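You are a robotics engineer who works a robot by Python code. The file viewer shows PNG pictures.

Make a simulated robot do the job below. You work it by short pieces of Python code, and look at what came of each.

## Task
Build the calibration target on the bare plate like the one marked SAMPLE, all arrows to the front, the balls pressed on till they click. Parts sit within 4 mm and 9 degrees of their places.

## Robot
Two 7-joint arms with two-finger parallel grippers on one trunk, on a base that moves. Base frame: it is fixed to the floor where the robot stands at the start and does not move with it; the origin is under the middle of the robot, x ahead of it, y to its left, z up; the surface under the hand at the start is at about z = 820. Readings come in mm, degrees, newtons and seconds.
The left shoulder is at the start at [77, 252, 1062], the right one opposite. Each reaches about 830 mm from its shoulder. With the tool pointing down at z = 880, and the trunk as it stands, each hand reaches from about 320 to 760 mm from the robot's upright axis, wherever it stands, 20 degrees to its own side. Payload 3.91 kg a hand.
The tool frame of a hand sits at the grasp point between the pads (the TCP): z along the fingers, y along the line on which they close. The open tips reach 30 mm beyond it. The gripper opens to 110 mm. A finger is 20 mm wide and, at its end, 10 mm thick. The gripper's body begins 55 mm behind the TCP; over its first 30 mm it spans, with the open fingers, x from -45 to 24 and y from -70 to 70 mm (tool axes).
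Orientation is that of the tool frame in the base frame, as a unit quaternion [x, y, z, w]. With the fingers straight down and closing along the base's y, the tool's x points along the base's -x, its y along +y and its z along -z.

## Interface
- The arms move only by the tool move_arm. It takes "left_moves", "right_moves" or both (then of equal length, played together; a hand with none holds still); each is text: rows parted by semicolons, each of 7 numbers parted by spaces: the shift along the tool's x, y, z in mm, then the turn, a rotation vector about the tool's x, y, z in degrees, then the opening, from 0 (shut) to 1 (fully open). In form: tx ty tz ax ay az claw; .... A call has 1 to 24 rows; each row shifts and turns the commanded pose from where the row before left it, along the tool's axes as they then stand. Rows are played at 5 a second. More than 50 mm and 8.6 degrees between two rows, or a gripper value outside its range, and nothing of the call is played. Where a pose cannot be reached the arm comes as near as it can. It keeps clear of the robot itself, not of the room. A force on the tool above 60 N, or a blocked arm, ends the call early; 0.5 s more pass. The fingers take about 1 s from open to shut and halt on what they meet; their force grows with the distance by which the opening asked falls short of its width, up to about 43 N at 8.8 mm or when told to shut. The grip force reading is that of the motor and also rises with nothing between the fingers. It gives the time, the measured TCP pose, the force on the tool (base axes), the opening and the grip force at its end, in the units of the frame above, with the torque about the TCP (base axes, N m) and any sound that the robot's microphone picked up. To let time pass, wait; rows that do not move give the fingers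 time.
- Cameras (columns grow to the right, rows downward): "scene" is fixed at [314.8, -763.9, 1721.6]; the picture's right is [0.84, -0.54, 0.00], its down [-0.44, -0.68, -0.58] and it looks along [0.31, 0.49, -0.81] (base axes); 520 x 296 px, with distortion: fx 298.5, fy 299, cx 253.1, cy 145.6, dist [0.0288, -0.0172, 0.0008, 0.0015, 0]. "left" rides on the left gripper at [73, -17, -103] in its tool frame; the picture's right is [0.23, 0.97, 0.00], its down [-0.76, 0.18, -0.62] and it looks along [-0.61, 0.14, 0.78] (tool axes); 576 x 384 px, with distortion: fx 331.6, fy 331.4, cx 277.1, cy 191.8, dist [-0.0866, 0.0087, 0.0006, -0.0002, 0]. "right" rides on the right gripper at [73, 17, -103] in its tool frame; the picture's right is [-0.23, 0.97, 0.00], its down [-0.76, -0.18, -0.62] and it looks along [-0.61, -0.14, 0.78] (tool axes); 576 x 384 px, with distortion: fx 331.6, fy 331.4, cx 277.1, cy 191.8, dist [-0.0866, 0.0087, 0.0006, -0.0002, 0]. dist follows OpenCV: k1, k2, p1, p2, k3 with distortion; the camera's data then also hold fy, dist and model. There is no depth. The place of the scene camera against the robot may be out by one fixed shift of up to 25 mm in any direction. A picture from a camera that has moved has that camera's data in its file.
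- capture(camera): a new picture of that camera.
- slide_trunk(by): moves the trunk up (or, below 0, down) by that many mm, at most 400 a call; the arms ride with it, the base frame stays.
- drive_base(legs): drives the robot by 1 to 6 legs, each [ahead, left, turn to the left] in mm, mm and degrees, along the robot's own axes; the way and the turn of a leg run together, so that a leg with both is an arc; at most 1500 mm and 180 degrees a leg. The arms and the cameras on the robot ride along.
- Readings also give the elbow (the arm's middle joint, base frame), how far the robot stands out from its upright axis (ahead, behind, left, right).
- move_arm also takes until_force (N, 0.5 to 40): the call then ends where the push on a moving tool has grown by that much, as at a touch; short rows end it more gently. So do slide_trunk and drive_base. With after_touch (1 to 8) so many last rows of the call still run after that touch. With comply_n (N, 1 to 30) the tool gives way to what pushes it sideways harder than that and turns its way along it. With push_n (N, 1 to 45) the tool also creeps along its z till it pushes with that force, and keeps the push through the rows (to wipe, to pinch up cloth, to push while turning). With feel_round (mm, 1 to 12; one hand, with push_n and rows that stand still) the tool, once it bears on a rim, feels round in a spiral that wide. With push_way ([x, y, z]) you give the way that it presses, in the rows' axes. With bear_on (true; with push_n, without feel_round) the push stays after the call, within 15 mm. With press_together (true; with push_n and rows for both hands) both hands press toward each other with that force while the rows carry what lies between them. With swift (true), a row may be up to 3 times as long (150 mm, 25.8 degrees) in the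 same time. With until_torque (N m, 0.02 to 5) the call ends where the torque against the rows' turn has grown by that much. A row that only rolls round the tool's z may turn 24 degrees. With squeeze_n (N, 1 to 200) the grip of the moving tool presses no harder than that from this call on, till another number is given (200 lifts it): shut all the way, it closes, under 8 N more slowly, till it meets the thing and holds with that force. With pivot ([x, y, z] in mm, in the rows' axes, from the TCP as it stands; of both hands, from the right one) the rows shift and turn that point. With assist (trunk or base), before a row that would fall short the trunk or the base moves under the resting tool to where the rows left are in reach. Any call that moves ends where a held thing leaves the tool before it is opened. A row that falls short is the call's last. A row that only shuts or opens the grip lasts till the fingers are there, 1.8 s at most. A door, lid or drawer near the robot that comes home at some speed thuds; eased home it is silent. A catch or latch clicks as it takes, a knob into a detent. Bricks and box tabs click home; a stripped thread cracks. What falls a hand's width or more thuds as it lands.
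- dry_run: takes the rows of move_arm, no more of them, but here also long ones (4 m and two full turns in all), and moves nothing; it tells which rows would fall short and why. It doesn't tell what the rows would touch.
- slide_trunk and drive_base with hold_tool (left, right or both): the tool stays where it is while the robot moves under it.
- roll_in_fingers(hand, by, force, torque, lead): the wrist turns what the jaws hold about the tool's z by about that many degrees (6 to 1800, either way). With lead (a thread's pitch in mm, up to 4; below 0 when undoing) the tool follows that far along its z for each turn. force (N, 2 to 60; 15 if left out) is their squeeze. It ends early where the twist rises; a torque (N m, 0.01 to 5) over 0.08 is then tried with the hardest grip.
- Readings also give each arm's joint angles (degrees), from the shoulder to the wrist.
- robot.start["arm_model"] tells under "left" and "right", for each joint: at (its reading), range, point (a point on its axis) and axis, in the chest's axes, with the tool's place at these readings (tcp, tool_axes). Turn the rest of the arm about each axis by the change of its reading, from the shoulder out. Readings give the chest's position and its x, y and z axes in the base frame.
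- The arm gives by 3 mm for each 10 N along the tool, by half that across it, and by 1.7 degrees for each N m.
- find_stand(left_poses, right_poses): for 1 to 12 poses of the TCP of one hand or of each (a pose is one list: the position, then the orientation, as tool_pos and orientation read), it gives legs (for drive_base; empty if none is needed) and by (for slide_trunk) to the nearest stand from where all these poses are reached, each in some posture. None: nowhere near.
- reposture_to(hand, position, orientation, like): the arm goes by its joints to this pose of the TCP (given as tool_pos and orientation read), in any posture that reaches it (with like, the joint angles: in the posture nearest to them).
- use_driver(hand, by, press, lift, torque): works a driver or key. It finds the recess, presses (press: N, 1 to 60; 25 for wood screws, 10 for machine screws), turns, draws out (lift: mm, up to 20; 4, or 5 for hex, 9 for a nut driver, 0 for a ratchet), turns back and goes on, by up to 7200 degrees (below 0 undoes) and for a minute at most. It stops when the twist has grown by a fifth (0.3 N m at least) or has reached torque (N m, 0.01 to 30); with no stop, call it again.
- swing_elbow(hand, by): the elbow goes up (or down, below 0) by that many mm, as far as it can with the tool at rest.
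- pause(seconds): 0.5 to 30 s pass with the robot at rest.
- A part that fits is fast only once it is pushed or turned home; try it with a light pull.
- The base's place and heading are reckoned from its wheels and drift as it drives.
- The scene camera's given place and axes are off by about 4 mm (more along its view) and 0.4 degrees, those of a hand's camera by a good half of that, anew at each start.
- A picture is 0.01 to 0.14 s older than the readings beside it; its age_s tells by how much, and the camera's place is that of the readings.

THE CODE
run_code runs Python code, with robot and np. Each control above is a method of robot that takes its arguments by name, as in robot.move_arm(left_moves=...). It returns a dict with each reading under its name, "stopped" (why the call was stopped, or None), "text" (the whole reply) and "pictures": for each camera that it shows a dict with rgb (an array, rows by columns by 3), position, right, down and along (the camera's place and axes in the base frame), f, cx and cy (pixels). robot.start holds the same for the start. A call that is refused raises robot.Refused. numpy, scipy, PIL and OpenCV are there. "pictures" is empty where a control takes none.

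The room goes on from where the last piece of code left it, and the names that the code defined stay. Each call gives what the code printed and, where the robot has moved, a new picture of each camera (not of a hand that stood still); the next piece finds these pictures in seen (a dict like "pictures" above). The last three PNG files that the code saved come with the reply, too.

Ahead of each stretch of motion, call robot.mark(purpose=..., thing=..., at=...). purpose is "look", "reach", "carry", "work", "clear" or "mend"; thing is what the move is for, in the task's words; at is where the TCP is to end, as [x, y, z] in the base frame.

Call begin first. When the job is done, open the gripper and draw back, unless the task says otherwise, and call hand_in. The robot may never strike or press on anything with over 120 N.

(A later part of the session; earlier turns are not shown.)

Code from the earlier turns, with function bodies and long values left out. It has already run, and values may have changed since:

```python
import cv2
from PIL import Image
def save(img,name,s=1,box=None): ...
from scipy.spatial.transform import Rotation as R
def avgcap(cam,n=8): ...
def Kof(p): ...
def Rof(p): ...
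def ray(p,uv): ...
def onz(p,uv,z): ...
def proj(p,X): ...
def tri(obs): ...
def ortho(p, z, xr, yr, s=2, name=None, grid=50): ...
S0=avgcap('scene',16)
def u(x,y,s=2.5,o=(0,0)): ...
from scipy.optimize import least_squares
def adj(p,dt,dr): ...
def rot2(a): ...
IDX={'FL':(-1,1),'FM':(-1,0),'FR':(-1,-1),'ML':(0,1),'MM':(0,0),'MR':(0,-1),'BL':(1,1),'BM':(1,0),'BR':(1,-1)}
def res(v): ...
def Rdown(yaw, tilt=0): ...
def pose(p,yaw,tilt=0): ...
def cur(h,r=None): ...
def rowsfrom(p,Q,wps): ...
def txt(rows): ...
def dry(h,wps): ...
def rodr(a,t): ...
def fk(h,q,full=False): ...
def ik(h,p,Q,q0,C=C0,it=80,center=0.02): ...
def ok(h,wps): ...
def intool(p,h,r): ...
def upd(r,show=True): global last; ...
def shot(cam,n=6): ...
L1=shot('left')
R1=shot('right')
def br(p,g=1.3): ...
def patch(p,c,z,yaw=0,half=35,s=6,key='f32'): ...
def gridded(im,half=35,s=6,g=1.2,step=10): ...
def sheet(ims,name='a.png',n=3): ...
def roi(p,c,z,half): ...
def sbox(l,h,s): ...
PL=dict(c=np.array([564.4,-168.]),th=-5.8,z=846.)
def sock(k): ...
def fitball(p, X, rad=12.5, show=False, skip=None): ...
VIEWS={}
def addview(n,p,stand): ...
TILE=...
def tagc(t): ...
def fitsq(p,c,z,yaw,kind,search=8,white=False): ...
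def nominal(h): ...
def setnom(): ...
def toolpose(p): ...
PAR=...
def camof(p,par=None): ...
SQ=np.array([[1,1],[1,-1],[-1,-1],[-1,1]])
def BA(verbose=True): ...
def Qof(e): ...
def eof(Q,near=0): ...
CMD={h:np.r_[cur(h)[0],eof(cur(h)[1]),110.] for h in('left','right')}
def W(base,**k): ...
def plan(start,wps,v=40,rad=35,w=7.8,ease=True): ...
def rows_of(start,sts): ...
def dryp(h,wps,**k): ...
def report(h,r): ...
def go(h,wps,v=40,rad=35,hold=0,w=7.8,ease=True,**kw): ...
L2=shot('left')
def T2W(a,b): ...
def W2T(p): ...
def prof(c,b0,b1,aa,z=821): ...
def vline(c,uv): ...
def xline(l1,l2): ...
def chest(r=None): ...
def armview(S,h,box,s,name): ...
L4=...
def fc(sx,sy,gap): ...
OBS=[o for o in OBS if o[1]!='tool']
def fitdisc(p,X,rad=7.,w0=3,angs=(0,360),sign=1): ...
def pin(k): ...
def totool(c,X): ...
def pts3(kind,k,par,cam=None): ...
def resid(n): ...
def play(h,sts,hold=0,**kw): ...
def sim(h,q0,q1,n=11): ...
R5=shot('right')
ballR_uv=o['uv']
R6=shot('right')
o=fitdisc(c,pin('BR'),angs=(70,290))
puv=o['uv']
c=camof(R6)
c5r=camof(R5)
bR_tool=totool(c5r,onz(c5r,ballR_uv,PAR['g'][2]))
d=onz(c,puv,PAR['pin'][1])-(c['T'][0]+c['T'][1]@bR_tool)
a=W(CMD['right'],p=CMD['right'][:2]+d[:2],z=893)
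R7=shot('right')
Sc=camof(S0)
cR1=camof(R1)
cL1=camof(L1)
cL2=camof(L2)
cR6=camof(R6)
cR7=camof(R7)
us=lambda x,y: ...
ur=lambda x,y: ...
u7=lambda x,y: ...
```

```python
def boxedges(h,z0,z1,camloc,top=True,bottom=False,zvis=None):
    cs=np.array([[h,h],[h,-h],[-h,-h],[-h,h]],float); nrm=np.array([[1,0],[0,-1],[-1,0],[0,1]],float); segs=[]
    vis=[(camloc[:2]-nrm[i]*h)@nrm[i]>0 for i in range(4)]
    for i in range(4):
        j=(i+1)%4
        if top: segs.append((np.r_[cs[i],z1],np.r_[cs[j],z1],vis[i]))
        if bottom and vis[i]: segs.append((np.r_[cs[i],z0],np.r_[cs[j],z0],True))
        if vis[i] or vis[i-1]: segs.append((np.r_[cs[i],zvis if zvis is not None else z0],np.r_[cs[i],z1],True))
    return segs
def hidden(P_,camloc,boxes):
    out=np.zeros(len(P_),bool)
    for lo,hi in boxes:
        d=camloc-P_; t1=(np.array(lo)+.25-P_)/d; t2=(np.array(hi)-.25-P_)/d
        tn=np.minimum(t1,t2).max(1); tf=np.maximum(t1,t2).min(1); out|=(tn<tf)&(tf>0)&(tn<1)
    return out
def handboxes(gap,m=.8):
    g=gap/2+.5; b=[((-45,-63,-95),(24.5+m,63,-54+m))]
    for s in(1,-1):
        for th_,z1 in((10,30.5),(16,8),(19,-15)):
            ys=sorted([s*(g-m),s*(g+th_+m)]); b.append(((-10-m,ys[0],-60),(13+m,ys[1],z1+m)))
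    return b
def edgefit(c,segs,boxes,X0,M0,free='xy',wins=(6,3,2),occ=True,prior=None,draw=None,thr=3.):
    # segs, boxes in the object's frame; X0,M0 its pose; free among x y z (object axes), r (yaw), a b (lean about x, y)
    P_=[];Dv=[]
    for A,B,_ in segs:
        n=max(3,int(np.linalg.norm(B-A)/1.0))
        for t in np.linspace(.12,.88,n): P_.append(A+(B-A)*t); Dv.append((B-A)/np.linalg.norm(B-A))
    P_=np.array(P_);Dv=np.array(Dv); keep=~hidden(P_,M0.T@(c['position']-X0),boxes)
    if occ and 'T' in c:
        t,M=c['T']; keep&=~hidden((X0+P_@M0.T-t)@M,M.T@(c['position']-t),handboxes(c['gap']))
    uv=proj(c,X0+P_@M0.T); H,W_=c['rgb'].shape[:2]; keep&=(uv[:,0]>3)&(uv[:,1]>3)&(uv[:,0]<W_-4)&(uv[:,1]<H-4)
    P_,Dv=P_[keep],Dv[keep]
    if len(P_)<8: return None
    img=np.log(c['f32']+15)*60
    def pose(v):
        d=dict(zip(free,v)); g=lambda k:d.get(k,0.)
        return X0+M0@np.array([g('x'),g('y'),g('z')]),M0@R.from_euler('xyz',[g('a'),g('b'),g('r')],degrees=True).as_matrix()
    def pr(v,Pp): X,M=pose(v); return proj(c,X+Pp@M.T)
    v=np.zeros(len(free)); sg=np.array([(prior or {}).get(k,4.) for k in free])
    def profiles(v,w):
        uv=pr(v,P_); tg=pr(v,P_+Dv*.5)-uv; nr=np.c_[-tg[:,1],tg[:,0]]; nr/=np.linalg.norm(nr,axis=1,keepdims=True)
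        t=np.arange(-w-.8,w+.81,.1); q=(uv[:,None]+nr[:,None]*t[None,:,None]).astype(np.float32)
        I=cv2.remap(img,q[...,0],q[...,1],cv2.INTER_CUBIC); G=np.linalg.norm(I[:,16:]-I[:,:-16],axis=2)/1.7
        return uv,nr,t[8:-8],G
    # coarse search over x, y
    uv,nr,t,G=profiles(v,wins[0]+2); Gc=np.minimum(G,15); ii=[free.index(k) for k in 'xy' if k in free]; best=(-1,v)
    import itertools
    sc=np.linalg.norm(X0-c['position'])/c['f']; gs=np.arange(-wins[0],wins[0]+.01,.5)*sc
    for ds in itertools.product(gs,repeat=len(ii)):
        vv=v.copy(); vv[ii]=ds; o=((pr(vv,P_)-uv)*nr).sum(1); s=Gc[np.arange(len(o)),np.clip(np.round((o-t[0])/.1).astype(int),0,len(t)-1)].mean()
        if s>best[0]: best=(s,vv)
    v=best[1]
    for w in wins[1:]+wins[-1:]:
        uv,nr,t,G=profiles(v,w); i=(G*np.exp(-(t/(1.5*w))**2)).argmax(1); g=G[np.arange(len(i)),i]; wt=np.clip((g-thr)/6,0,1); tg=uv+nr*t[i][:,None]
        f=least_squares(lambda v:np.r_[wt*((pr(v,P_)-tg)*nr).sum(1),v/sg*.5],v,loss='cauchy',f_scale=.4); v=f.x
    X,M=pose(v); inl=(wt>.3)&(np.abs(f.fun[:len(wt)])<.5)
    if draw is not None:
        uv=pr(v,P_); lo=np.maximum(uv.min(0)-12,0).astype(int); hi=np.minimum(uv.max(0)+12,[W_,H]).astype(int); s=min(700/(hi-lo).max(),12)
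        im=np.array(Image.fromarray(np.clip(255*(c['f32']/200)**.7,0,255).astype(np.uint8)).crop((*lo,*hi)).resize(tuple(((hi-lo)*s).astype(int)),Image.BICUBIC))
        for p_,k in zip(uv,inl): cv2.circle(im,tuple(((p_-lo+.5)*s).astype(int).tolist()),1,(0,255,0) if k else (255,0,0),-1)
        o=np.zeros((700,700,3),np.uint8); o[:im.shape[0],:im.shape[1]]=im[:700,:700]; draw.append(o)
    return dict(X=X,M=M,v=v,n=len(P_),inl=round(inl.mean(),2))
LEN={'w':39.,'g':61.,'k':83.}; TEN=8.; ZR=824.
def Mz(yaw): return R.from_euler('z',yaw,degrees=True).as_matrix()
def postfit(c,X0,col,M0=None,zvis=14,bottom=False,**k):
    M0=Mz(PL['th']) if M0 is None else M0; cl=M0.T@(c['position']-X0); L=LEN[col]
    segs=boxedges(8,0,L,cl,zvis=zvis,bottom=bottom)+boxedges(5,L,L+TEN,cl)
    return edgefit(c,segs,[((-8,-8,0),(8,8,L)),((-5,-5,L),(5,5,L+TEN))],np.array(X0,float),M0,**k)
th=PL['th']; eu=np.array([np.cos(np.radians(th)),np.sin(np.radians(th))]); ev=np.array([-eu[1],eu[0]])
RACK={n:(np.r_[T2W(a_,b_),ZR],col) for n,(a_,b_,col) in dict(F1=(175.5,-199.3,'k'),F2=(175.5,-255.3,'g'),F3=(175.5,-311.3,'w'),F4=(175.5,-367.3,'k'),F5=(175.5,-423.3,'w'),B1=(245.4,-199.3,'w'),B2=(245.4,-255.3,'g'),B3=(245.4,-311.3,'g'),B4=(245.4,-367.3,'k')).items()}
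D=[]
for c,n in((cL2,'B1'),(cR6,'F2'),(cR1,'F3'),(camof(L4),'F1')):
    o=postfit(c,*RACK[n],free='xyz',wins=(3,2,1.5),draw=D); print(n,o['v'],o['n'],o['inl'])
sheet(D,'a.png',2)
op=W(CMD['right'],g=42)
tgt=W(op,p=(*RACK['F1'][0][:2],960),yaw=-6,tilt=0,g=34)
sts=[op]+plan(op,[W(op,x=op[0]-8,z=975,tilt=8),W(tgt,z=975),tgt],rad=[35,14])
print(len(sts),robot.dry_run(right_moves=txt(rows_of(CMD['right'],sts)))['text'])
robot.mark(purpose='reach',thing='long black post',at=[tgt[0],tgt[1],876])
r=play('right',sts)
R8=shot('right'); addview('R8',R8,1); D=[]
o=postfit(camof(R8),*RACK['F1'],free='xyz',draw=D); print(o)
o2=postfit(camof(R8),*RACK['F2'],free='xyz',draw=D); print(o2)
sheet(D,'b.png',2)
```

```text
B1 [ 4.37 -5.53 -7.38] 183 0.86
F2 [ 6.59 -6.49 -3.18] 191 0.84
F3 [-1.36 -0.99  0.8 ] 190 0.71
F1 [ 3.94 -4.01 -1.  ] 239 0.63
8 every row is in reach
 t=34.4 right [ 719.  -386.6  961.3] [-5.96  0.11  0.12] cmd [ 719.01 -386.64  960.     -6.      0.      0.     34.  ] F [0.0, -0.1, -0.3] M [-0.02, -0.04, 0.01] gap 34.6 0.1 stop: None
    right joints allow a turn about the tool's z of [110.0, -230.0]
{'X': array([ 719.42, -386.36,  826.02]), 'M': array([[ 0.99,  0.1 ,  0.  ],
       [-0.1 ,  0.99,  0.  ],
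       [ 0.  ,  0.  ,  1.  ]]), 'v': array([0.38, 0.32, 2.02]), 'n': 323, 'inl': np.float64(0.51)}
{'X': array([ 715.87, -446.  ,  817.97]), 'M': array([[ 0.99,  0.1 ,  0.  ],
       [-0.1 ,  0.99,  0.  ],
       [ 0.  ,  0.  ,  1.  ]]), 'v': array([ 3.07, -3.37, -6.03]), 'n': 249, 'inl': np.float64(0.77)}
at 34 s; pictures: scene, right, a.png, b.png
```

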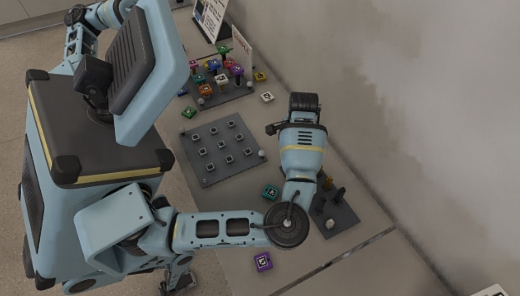

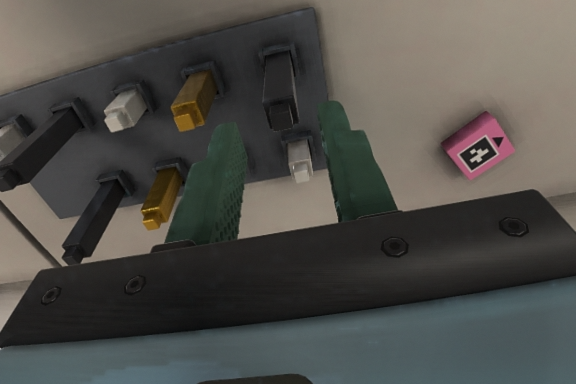

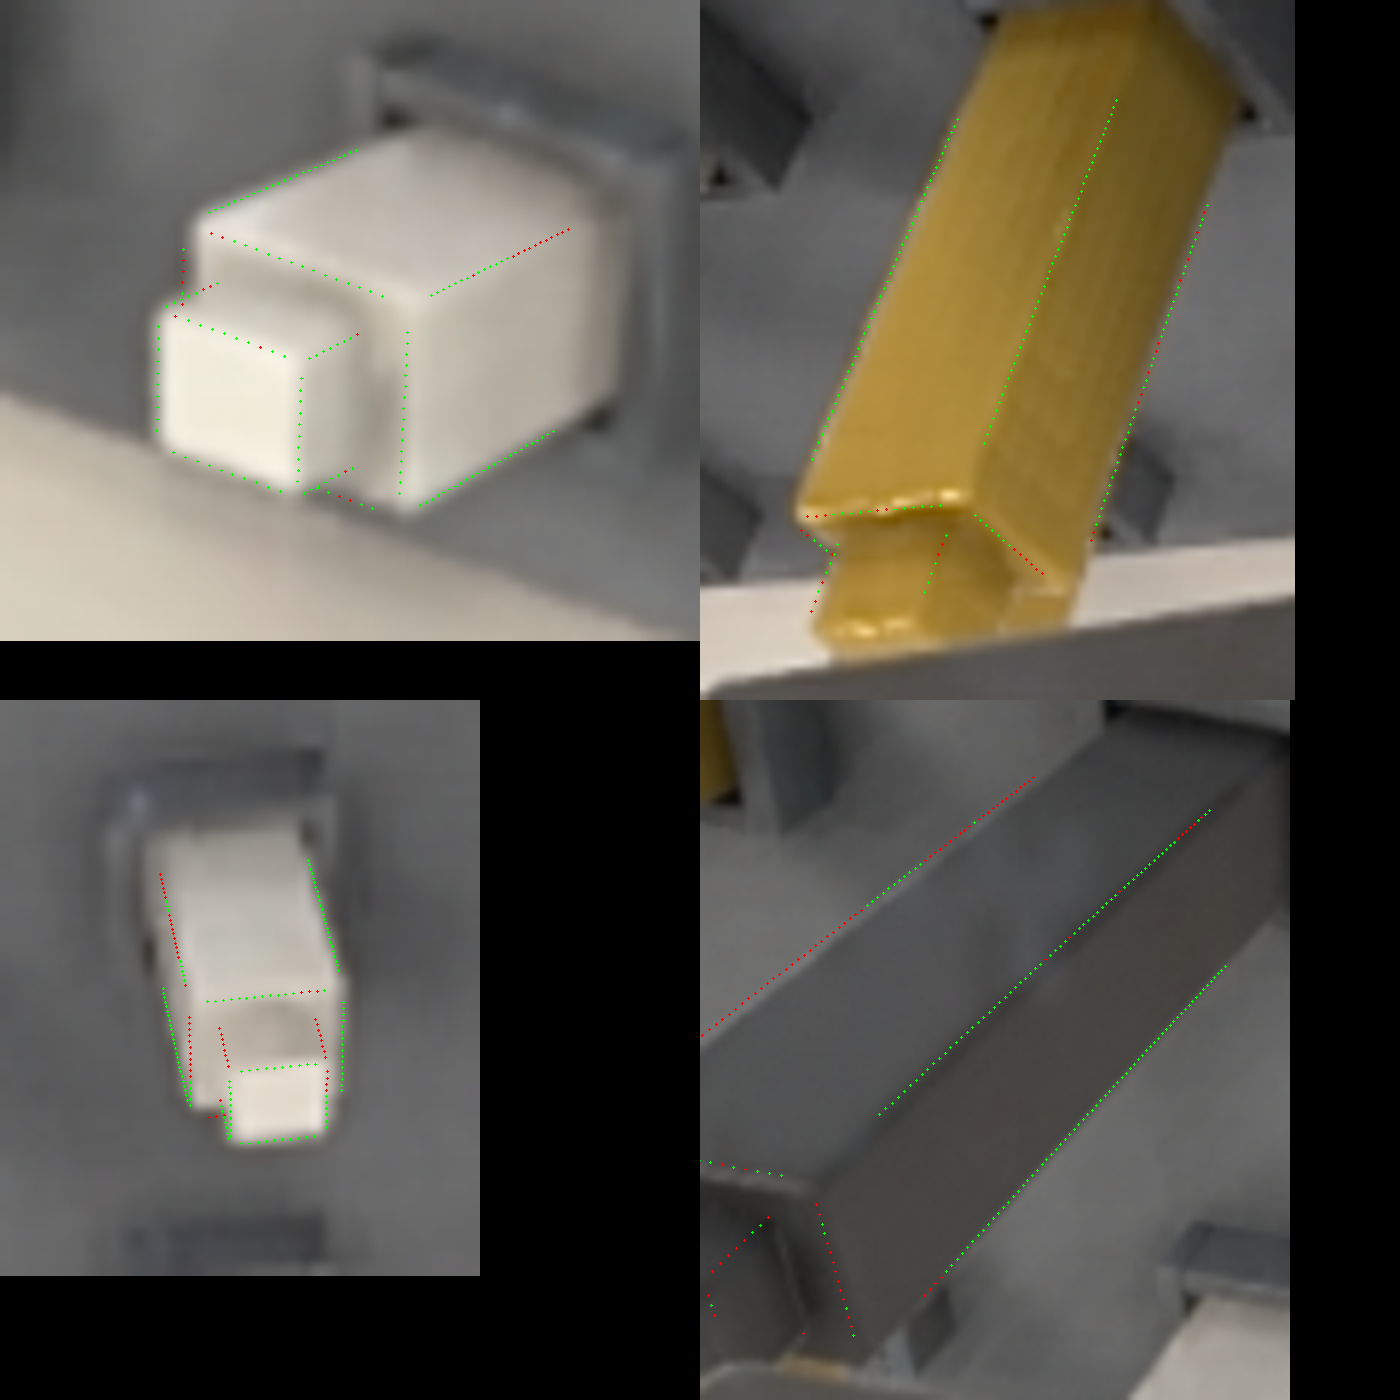

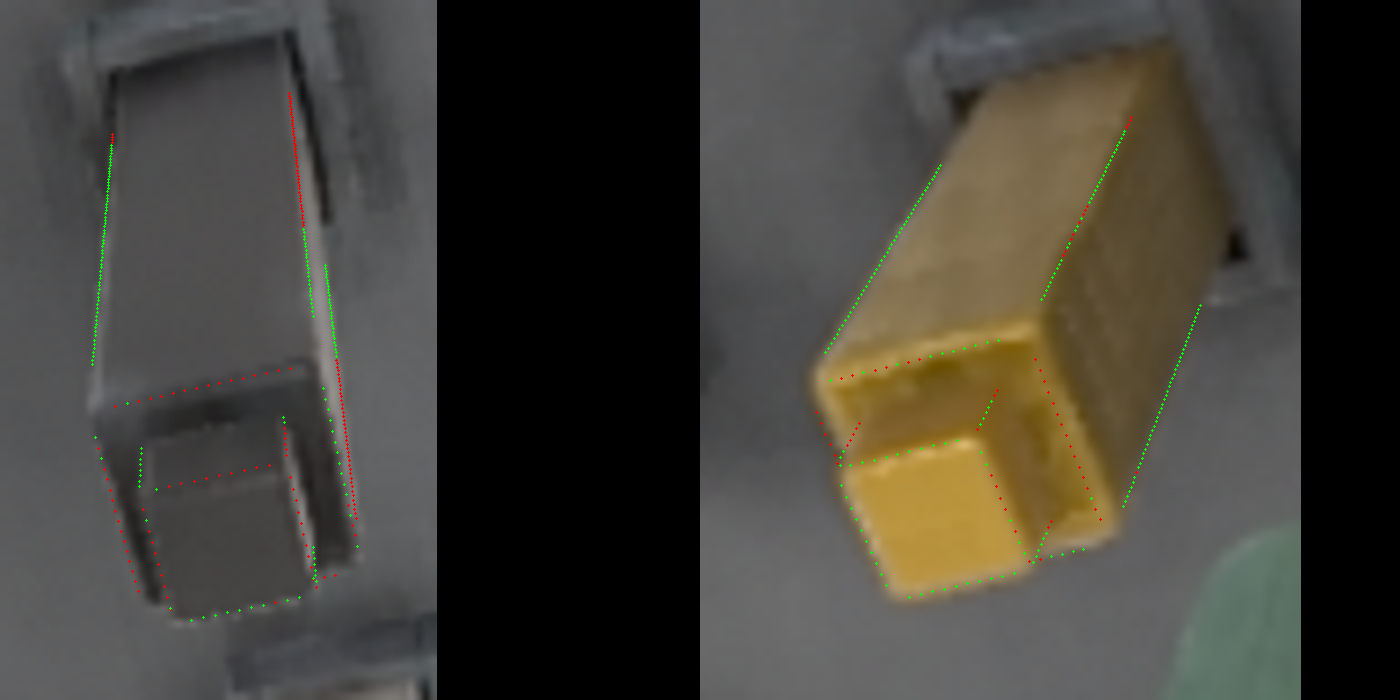

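```python
def postfit(c,X0,col,M0=None,zvis=14,bottom=False,hb=7.75,**k):
    M0=Mz(PL['th']) if M0 is None else M0; cl=M0.T@(c['position']-X0); L=LEN[col]
    segs=boxedges(hb,0,L,cl,zvis=zvis,bottom=bottom)+boxedges(4.9,L,L+TEN,cl)
    return edgefit(c,segs,[((-hb,-hb,0),(hb,hb,L)),((-4.9,-4.9,L),(4.9,4.9,L+TEN))],np.array(X0,float),M0,**k)
def topof(n): X,col=RACK[n]; return X+[0,0,LEN[col]+TEN]
D=[]
for v,ns in(('R8','F1 F2 F3 B1 B2 B4'),('R1','F2 F3 F5'),('L2','B1'),('R6','F3')):
    c=camof(VIEWS[v])
    for n in ns.split():
        o=postfit(c,*RACK[n],free='xyz',wins=(3,2,1.5),draw=D); uv=proj(c,o['X']+[0,0,LEN[RACK[n][1]]+TEN]); print(v,n,o['v'],o['inl'],uv-proj(c,topof(n)))
        PAR.setdefault('p'+n,topof(n)); OBS.append((v,'pt',n,uv,.4))
for n,p_ in dict(F3=(557,604),F5=(785,940),B1=(549,219),F2=(459,413),B2=(661,326),F1=(369,226),B4=(917,593)).items(): OBS.append(('S0','pt',n,np.array(us(*p_)),.4))
OBS.append(('L1','pt','F2',np.array(u(1497-1487,998-713,2.6)),.8));OBS.append(('L1','pt','B2',np.array(u(1497-1468,998-577,2.6)),.8));OBS.append(('L1','pt','F1',np.array(u(1497-1387,998-652,2.6)),1))
o=fitsq(camof(R8),tagc(TILE['pink']),PAR['g'][0],TILE['pink'][2],'tag',4); OBS.append(('R8','tag','pink',o['cor'],.4))
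BA()
sheet([cv2.resize(x,(350,350),interpolation=cv2.INTER_AREA) for x in D],'a.png',4)
for n in RACK:
    if 'p'+n in PAR: print(n,RACK[n][1],W2T(PAR['p'+n]),PAR['p'+n][2])
```

```text
R8 F1 [-2.03  0.82  6.33] 0.66 [0.86 1.79]
R8 F2 [ 0.92 -1.25 -0.83] 0.85 [-1.07  1.22]
R8 F3 [-0.04 -0.45 -0.52] 0.82 [-0.32 -0.27]
R8 B1 [-6.68  1.22  8.87] 0.78 [ 0.71 -0.37]
Traceback (most recent call last):
  File "code50", line 11, in <module>
    o=postfit(c,*RACK[n],free='xyz',wins=(3,2,1.5),draw=D); uv=proj(c,o['X']+[0,0,LEN[RACK[n][1]]+TEN]); print(v,n,o['v'],o['inl'],uv-proj(c,topof(n)))
                                                                      ~^^^^^
TypeError: 'NoneType' object is not subscriptable
at 34 s; pictures: none, as the robot has not moved
```

```python
OBS=[o for o in OBS if o[1]!='pt']
D=[]
for v,ns in(('R8','F1 F2 F3 B1 B3 B4'),('R1','F2 F3 F5'),('L2','B1'),('R6','F3')):
    c=camof(VIEWS[v])
    for n in ns.split():
        o=postfit(c,*RACK[n],free='xyz',wins=(3,2,1.5),draw=D,prior={'z':.3})
        if o is None: print(v,n,'none'); continue
        uv=proj(c,o['X']+[0,0,LEN[RACK[n][1]]+TEN]); print(v,n,o['v'],o['inl'],uv-proj(c,topof(n)))
        PAR.setdefault('p'+n,topof(n)); OBS.append((v,'pt',n,uv,.5))
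PAR.setdefault('pB2',topof('B2'))
for n,p_ in dict(F3=(557,604),F5=(785,940),B1=(549,219),F2=(459,413),B2=(661,326),B3=(770,472),F1=(369,226),B4=(917,593)).items(): OBS.append(('S0','pt',n,np.array(us(*p_)),.4))
OBS.append(('L1','pt','F2',np.array(u(1497-1487,998-713,2.6)),.8));OBS.append(('L1','pt','B2',np.array(u(1497-1468,998-577,2.6)),.8));OBS.append(('L1','pt','F1',np.array(u(1497-1387,998-652,2.6)),1))
o=fitsq(camof(R8),tagc(TILE['pink']),PAR['g'][0],TILE['pink'][2],'tag',4); OBS.append(('R8','tag','pink',o['cor'],.4))
BA()
sheet([cv2.resize(x,(350,350),interpolation=cv2.INTER_AREA) for x in D],'a.png',4)
for n in RACK:
    if 'p'+n in PAR: print(n,RACK[n][1],W2T(PAR['p'+n]),PAR['p'+n][2])
```

```text
R8 F1 [-2.02  0.81  6.31] 0.66 [0.86 1.8 ]
R8 F2 [ 0.68 -1.01 -0.23] 0.84 [-1.09  1.24]
R8 F3 [-0.22 -0.13 -0.03] 0.83 [-0.32 -0.27]
R8 B1 [-6.69  1.22  8.87] 0.78 [ 0.72 -0.37]
R8 B3 [ 1.58 -1.01 -0.  ] 0.89 [-0.26  1.73]
R8 B4 [ 4.68 -6.65 -1.26] 0.88 [-2.94  3.98]
R1 F2 [-0.68 -0.67  0.03] 0.96 [-0.5  -0.35]
R1 F3 [-0.78 -0.91  0.08] 0.7 [-0.72 -0.36]
R1 F5 [-0.88 -0.56 -0.05] 0.84 [-0.55 -0.5 ]
L2 B1 [ 0.58 -1.35  0.01] 0.84 [-1.71  0.08]
R6 F3 [-0.58 -0.11 -0.14] 0.87 [-0.63 -0.6 ]
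mleft [-1.96  2.08  1.33 -0.35  0.26 -0.08] +- [1.03 0.25 1.19 0.07 0.09 0.07]
mright [-0.29 -2.14 -0.61  0.07 -0.15 -0.05] +- [1.03 0.27 1.2  0.08 0.1  0.08]
scene [ 7.07 -6.76 -3.8  -0.02  0.13 -0.2 ] +- [3.41 2.77 2.53 0.16 0.18 0.1 ]
st0 [ 2.02 -3.35  0.04] +- [0.57 0.58 0.07]
plate [ 565.67 -169.99   -5.94  844.19   71.98] +- [1.06 0.29 0.07 1.24 0.08]
g [835.79  23.66 839.35] +- [1.25 0.08 1.39]
bM [ 743.01 -212.12] +- [1.2 0.4]
bR [ 850.86 -634.13] +- [1.36 0.46]
f [ 9.7   1.   28.68  2.13] +- [0.3  0.15 1.26 1.07]
pin [110.   838.74 107.28 112.24 107.55 111.88 108.64 111.48] +- [1.   1.38 0.46 0.27 0.8  0.67 0.48 0.37]
bM2 [ 710.83 -286.14] +- [1.16 0.34]
pF1 [ 719.8  -386.86  915.45] +- [1.36 0.51 1.99]
pF2 [ 713.4  -443.05  893.4 ] +- [1.16 0.51 1.47]
pF3 [ 707.37 -498.52  870.68] +- [1.13 0.6  1.36]
pB1 [ 788.35 -393.92  871.75] +- [1.44 0.57 1.68]
pB3 [ 776.82 -505.28  894.67] +- [1.47 1.06 1.76]
pB4 [ 771.45 -562.82  917.67] +- [1.34 1.12 1.52]
pF5 [ 695.32 -609.64  871.35] +- [2.16 0.83 2.68]
pB2 [ 783.22 -449.74  890.94] +- [1.68 1.03 1.92]
{'L0': 0.4, 'R0': 0.3, 'L1': 0.7, 'R1': 1.2, 'S0': 0.4, 'L2': 0.3, 'L4': 0.7, 'L3': 0.7, 'R2': 0.3, 'L5': 0.7, 'L6': 0.2, 'L7': 0.1, 'R3': 0.3, 'R4': 0.3, 'R6': 0.2, 'R8': 0.4}
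F1 k [ 175.93 -199.6 ] 915.4486808713552
F2 g [ 175.43 -256.14] 893.3957585084679
F3 w [ 175.22 -311.94] 870.6846429186835
F5 w [ 174.84 -423.71] 871.3518599613036
B1 w [ 244.84 -199.46] 871.7539687253155
B2 g [ 245.56 -255.51] 890.941463547499
B3 g [ 245.   -311.42] 894.6653485758433
B4 k [ 245.67 -369.2 ] 917.6658686680144
at 34 s; pictures: a.png
```

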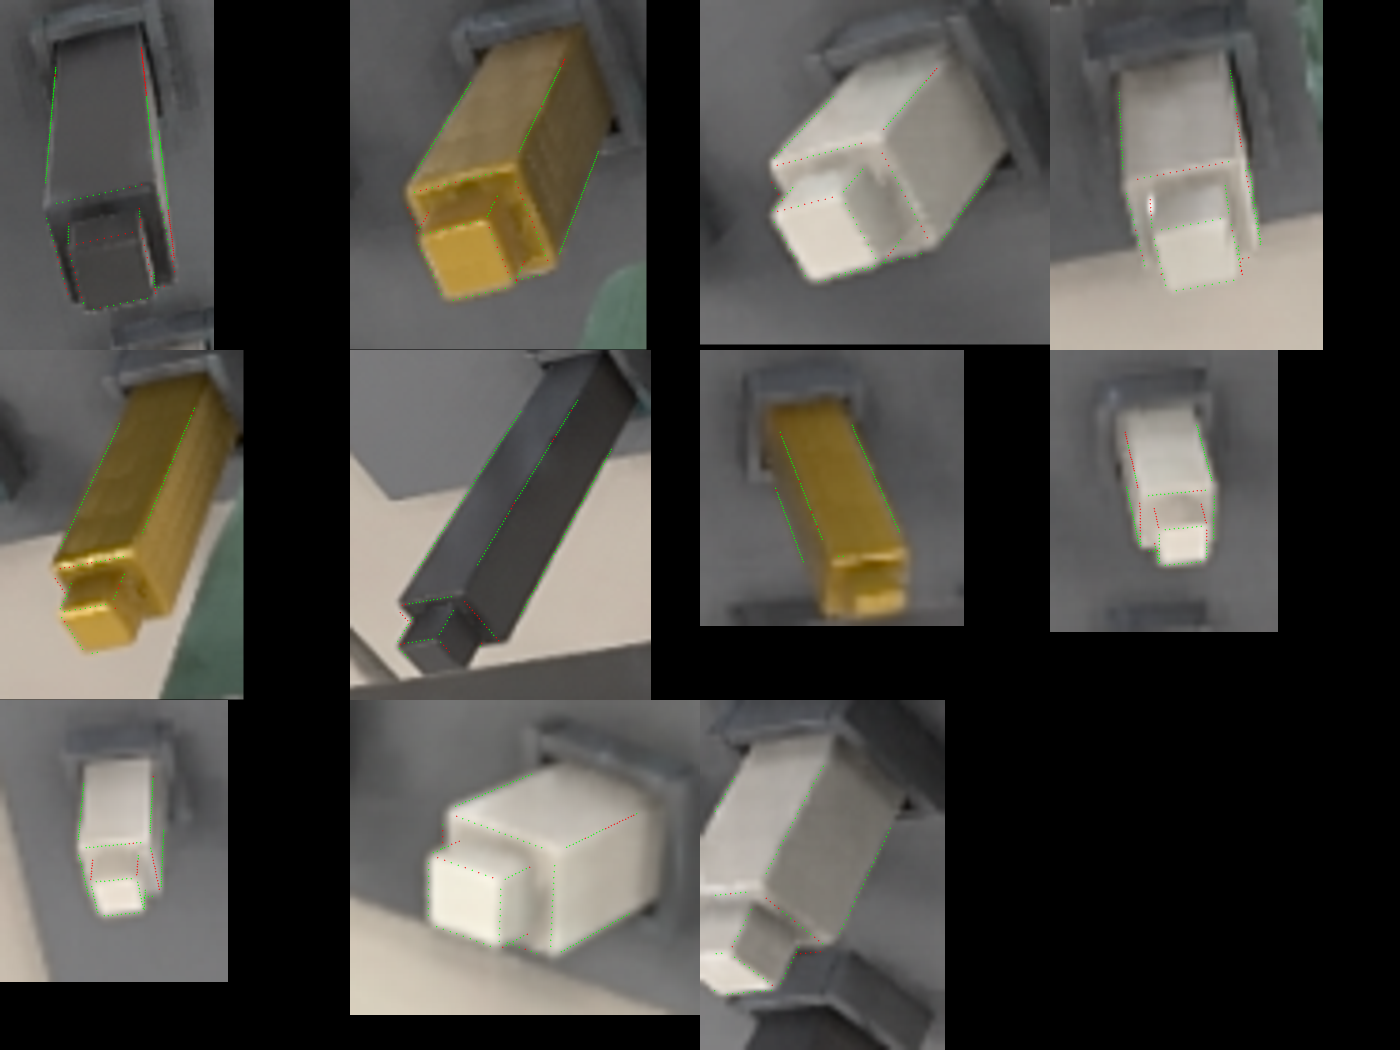

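```python
LEN={'w':39.3,'g':61.5,'k':83.8}
th=PL['th']; eu=np.array([np.cos(np.radians(th)),np.sin(np.radians(th))]); ev=np.array([-eu[1],eu[0]])
RACK={n:(np.r_[T2W(175.3 if n[0]=='F' else 245.2,-199.6-56*(int(n[1])-1)),ZR],RACK[n][1]) for n in RACK}
def grab_post(n,view,zg=876.5):
    c=camof(view); X0,col=RACK[n]; D=[]
    o=postfit(c,X0,col,free='xy',wins=(4,2,1.5),draw=D); print('post',n,o['v'],o['inl'])
    X=o['X'] if np.abs(o['v']).max()<2.5 else X0
    if np.abs(o['v']).max()>4 or o['inl']<.4: sheet(D,'a.png',1); raise RuntimeError('post not where expected')
    d=X[:2]-c['T'][0][:2]; a=W(CMD['right'],p=CMD['right'][:2]+d,z=zg+(CMD['right'][2]-c['T'][0][2])*.5)
    r=play('right',plan(CMD['right'],[a],v=30)+[W(a,g=0)])
    return X,r
X,r=grab_post('F1',R8)
R9=shot('right'); addview('R9',R9,1)
save(br(R9,1.6),'a.png',4.5,(120,0,440,260))
```

```text
post F1 [ 1.02 -0.04] 0.54
 t=36.3 right [ 720.1 -385.9  876.3] [-5.96  0.23  0.01] cmd [ 719.81 -386.44  876.05   -6.      0.      0.      0.  ] F [0.1, -0.3, 0.1] M [0.0, 0.0, -0.01] gap 15.3 42.7 stop: None
    right joints allow a turn about the tool's z of [110.0, -230.0]
at 36 s; pictures: scene, right, a.png
```

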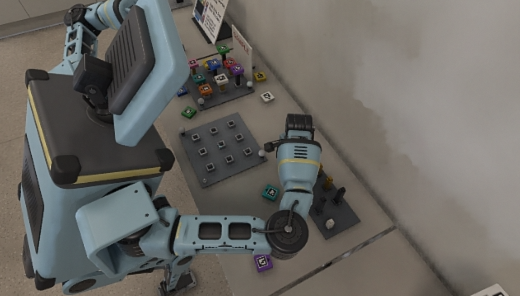

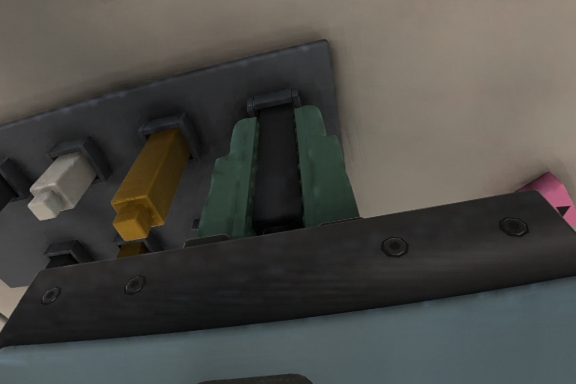

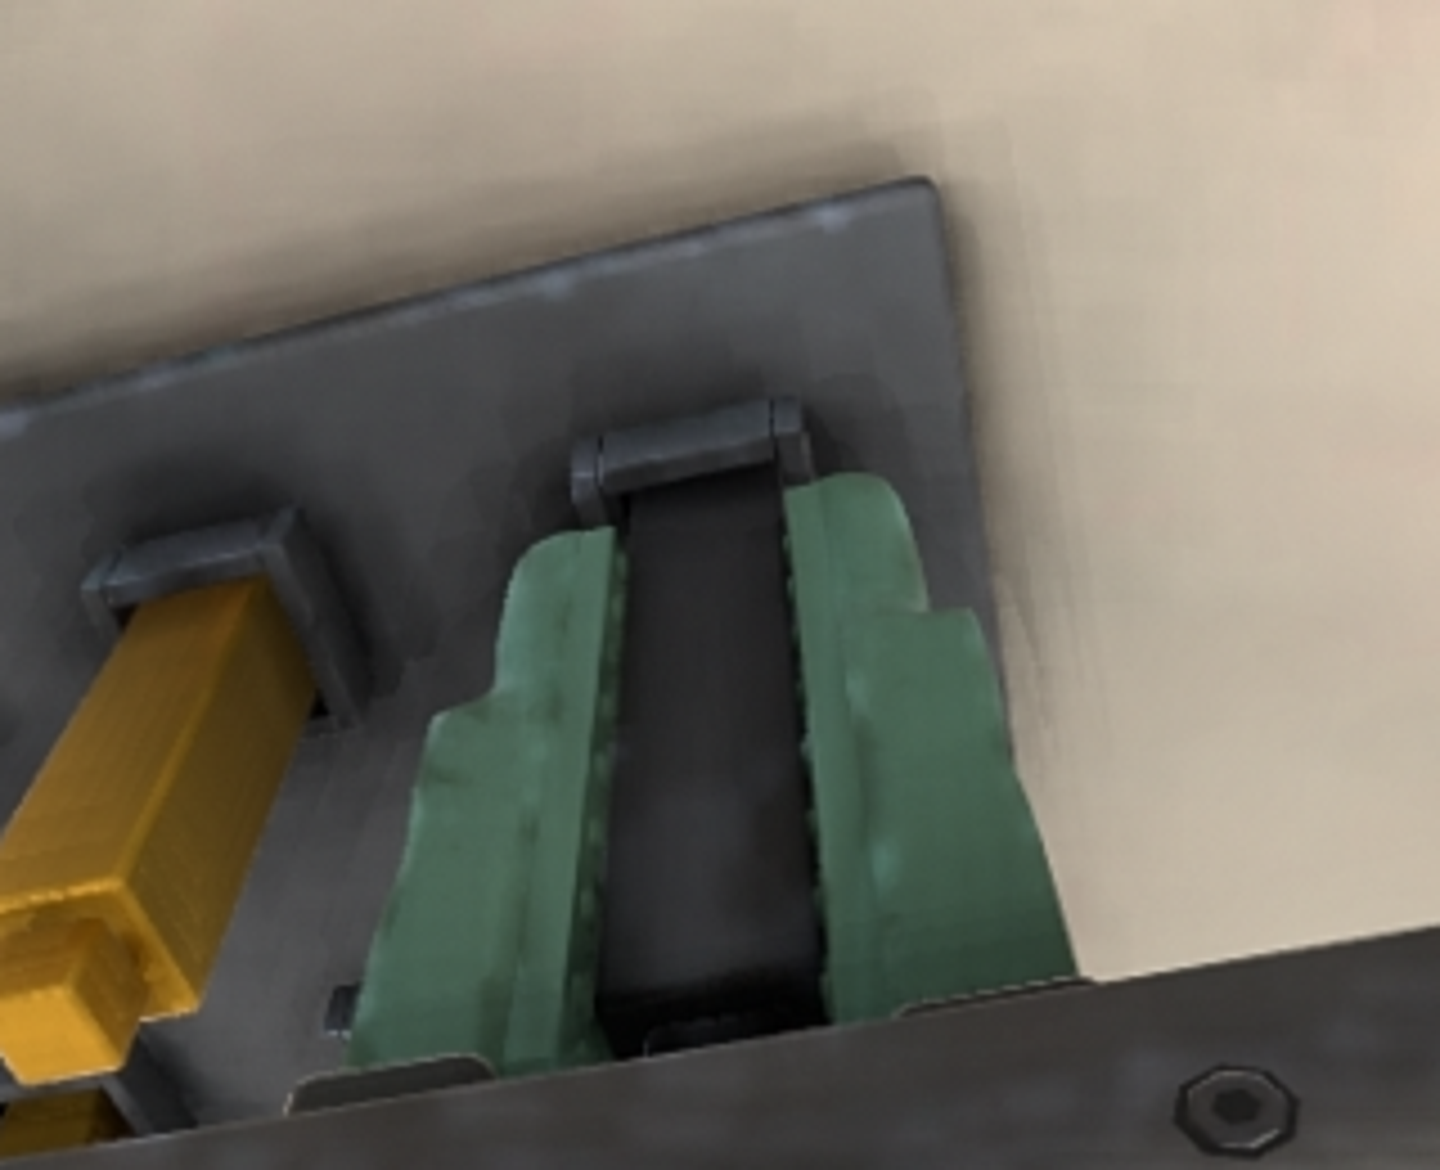

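```python
PLACED={}   # socket -> post colour
TILED={}
ZP=827.
def platefit(c,held=None,ks=None,draw=None,free='xy'):
    X0=np.r_[PL['c'],PL['z']]; M0=Mz(PL['th']); segs=[]; boxes=[]
    for k in (ks or IDX):
        o=np.r_[np.array(IDX[k])*72.,0]
        for h in ((12.7,8.6) if k not in PLACED else (12.7,)):
            cs=SQ*h
            for i in range(4): segs.append((o+np.r_[cs[i],0],o+np.r_[cs[(i+1)%4],0],1))
    for k,col in PLACED.items():
        o=np.r_[np.array(IDX[k])*72.,0]; top=ZP+LEN[col]-PL['z']; boxes.append((o+[-9.5,-9.5,-5],o+[9.5,9.5,top+9]))
        if k in TILED: boxes.append((o+[-24,-24,top-1],o+[24,24,top+17]))
    for k in('FL','BR','FR'):
        o=np.r_[np.array(IDX[k])*[108,112],14]; boxes.append((o-13,o+13))
    if held is not None:
        t,M=c['T']; cs=np.array([[x,y,z] for x in(held[0][0],held[1][0]) for y in(held[0][1],held[1][1]) for z in(held[0][2],held[1][2])]); l=(t+cs@M.T-X0)@M0; boxes.append((l.min(0)-1,l.max(0)+1))
    return edgefit(c,segs,boxes,X0,M0,free=free,wins=(4,2,1.5),draw=draw)
def carry_post(k,zc=950):
    s=CMD['right']; T=sock(k); robot.mark(purpose='carry',thing='post',at=[T[0],T[1],879])
    wps=[W(s,z=zc),W(s,p=T[:2],z=zc),W(s,p=T[:2],z=920)]
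    up=[W(s,dz=6),W(s,dz=17)]
    sts=up+plan(up[-1],wps,rad=[min(45,zc-up[-1][2]-12),min(35,zc-925)],ease=True)[1:]
    return play('right',sts)
r=carry_post('BL')
R10=shot('right'); addview('R10',R10,1)
save(br(R10,1.6),'a.png',4.5,(120,0,440,260))
D=[]; c=camof(R10); o=platefit(c,held=((-8,-8,-40),(8,8,53)),draw=D); print(o); sheet(D,'b.png',1)
```

```text
t=39.2 right [ 642.3 -104.5  921.3] [-5.96  0.23  0.01] cmd [ 644.73 -105.82  920.     -6.      0.      0.      0.  ] F [0.6, 0.0, -0.5] M [-0.05, -0.01, 0.02] gap 15.5 43.5 stop: None
    right joints allow a turn about the tool's z of [80.0, -250.0]
{'X': array([ 566.35, -170.28,  844.19]), 'M': array([[ 0.99,  0.1 ,  0.  ],
       [-0.1 ,  0.99,  0.  ],
       [ 0.  ,  0.  ,  1.  ]]), 'v': array([ 0.7 , -0.22]), 'n': 558, 'inl': np.float64(0.86)}
at 39 s; pictures: scene, right, a.png, b.png
```

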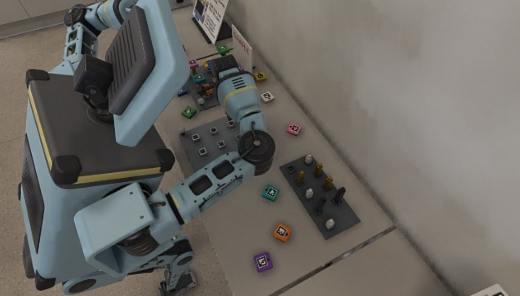

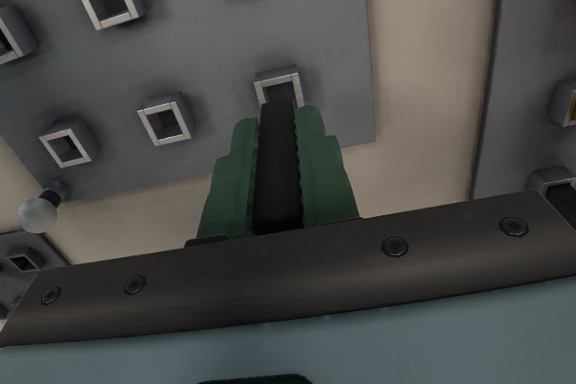

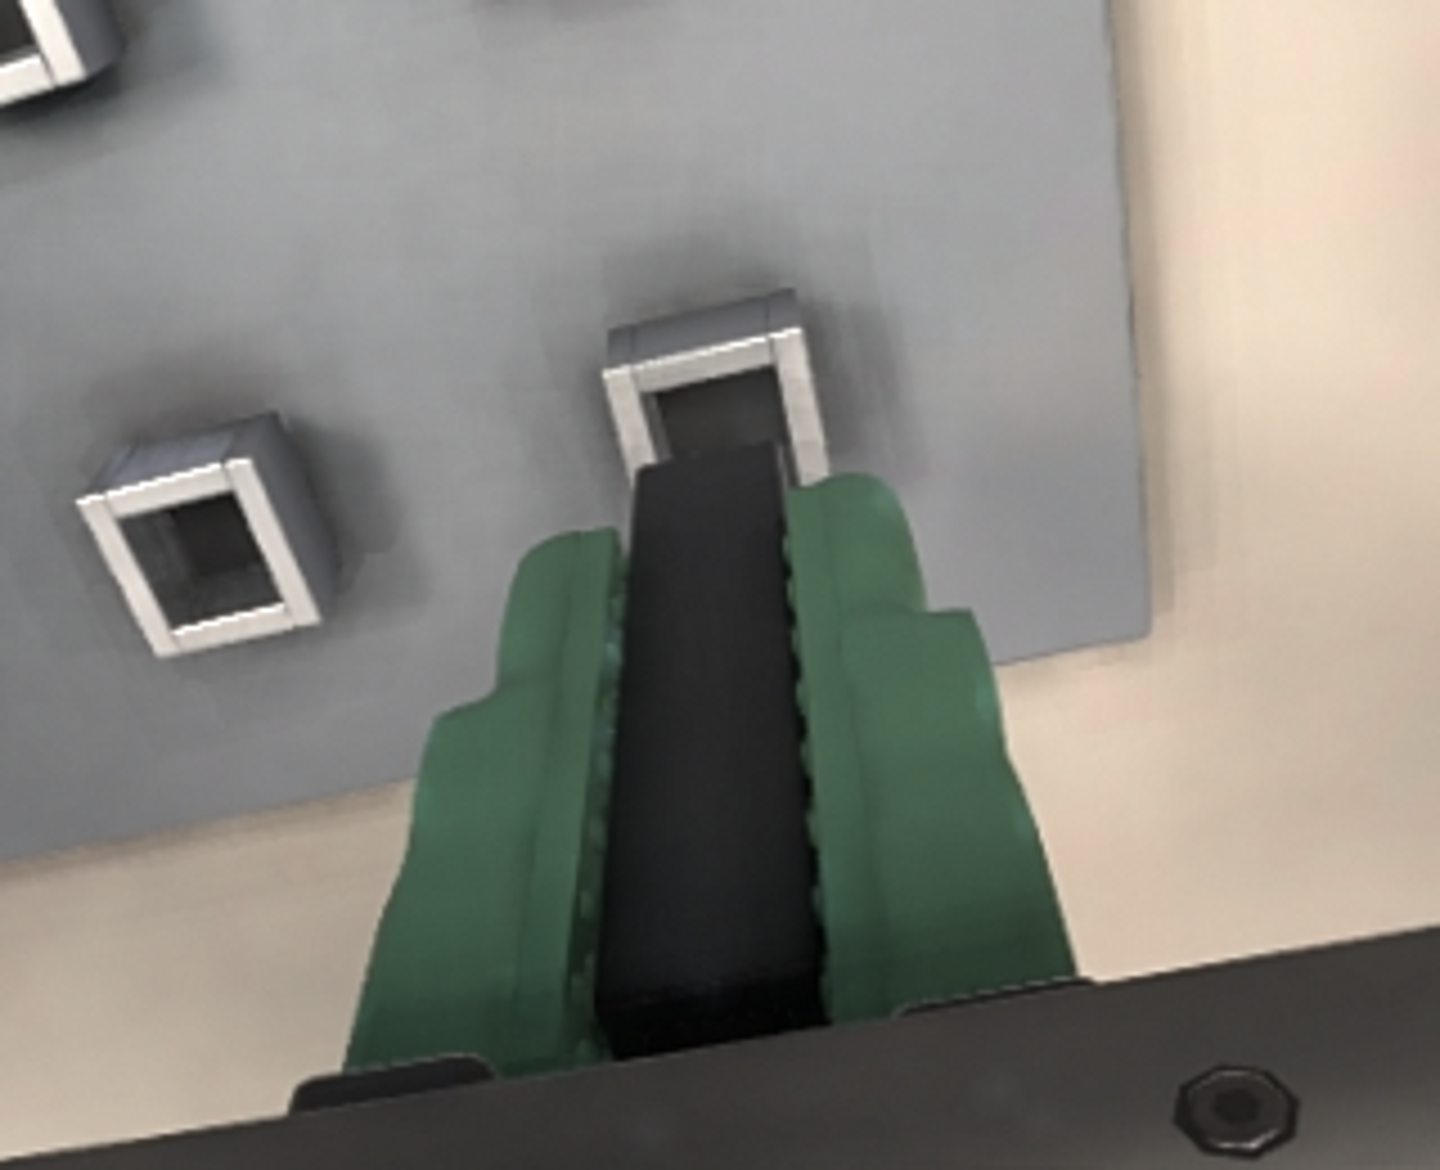

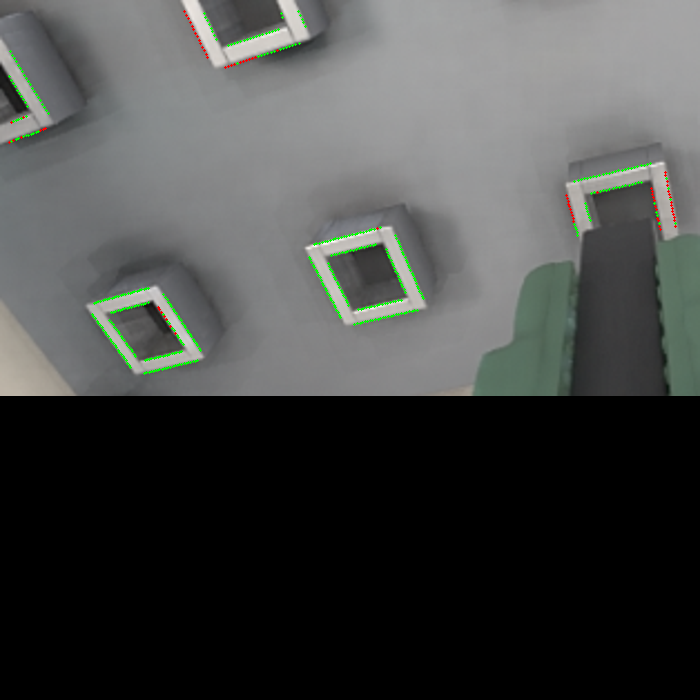

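```python
def toolcam(c):
    t,M=c['T']; q=dict(c); q['position']=M.T@(c['position']-t)
    for k in('right','down','along'): q[k]=M.T@c[k]
    q['T']=(np.zeros(3),np.eye(3)); return q
ct=toolcam(c); zb=camof(R9)['T'][0][2]-ZR; print(zb)
print(onz(ct,[u(638,467,4.5,(120,0)),u(776,442,4.5,(120,0))],zb))
print('shoulder',onz(ct,[u(597,1003,4.5,(120,0)),u(822,965,4.5,(120,0))],zb-LEN['k']))
def socket_rel(c,k,held,draw=None):
    o=platefit(c,held=held,free='xyzr',draw=draw); S=o['X']+o['M']@np.r_[np.array(IDX[k])*72.,0]
    sv=dict(PL); PL.update(c=o['X'][:2],z=o['X'][2],th=PL['th']+o['v'][3]); o2=platefit(c,held=held,ks=[k]); PL.update(sv)
    print(' plate fit',o['v'],o['n'],o['inl'],'socket alone',None if o2 is None else (o2['v'],o2['n'],o2['inl']))
    return S,o,o2
S,o,o2=socket_rel(c,'BL',((-8,-8,-40),(8,8,53))); print(S,totool(c,S),c['T'][0],eof(R.from_matrix(c['T'][1])))
```

```text
52.62108850248046
[[ 7.28 -8.17 52.62]
 [ 6.67  7.36 52.62]]
shoulder [[  5.77  -8.22 -31.18]
 [  5.74   7.16 -31.18]]
 plate fit [ 0.45  0.32  0.84 -0.09] 558 0.97 socket alone (array([0.  , 0.01]), 93, np.float64(1.0))
[ 645.31 -105.68  845.04] [-2.05 -0.53 76.68] [ 643.03 -104.95  921.71] [-5.89  0.22  0.03]
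at 39 s; pictures: none, as the robot has not moved
```

```python
def insert_post(c,S,foot,f=6):
    d=S-(c['T'][0]+c['T'][1]@np.array(foot)); print(' shift',d)
    a=W(CMD['right'],p=CMD['right'][:2]+d[:2]); z0=a[2]+d[2]   # commanded z at which the foot is level with the rim
    robot.mark(purpose='carry',thing='post',at=[a[0],a[1],z0-17])
    zs=list(np.arange(a[2]-5,z0+3,-5))+list(np.arange(z0+2,z0-24,-3.))
    r=play('right',[W(a,z=z) for z in zs],until_force=f)
    print(' depth below rim %.1f'%(z0-CMD['right'][2])); return r,z0
r,z0=insert_post(c,S,(-0.9,-0.4,52.6))
```

```text
shift [  1.22  -0.25 -24.07]
 t=42.6 right [ 646.4 -106.5  876.4] [-5.96  0.23  0.01] cmd [ 645.95 -106.07  876.4    -6.      0.      0.      0.  ] F [0.8, 0.3, 0.6] M [-0.01, 0.03, 0.0] gap 15.5 43.5 stop: stopped in row 13 (right hand): the force on the tool changed by as much as was asked; the commanded pose now lies on the row's line, as far along as the tool got
    right joints allow a turn about the tool's z of [80.0, -250.0]
 depth below rim 19.5
at 43 s; pictures: scene, right
```

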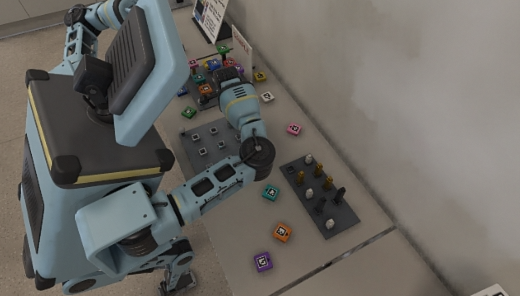

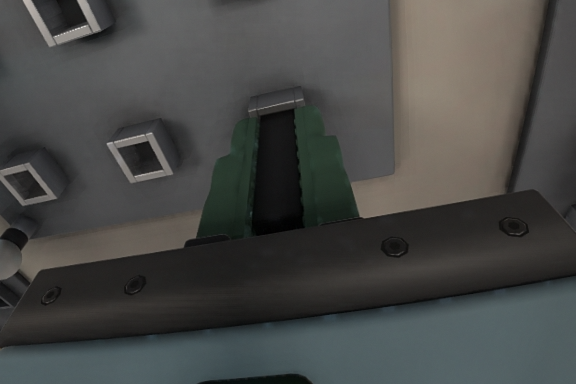

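```python
def to_post(n,zclear=965,g=34):
    X0,col=RACK[n]; s=CMD['right']; op=W(s,g=g); zh=ZR+LEN[col]+TEN+44
    robot.mark(purpose='reach',thing={'w':'short white post','g':'middle gold post','k':'long black post'}[col],at=[X0[0],X0[1],880])
    zc=max(zclear+12,zh+8)
    tgt=W(op,p=X0[:2],z=zh,yaw=-6)
    sts=[op]+plan(op,[W(op,z=zc),W(tgt,z=zc),tgt],rad=[16,min(45,(zc-zh)*.9)])
    r=play('right',sts); v=shot('right',4); addview('R%d'%(len(VIEWS)+100),v,1); return v
R11=shot('right',4); addview('R11',R11,1)
PLACED['BL']='k'
v=to_post('B1',zclear=952)
S5=shot('scene'); save(br(S5,1.4),'a.png',10,(150,40,290,200))
D=[]; o=postfit(camof(v),*RACK['B1'],free='xy',draw=D); print(o['v'],o['inl']); sheet(D,'b.png',1)
```

```text
t=46.1 right [ 787.8 -394.3  916.1] [-5.96  0.23  0.01] cmd [ 788.91 -393.88  915.3    -6.      0.      0.     34.  ] F [-0.2, -0.8, -0.5] M [0.02, 0.0, 0.06] gap 34.2 0.0 stop: None
    right joints allow a turn about the tool's z of [120.0, -210.0]
[-0.16 -0.64] 0.6
at 46 s; pictures: scene, right, a.png, b.png
```

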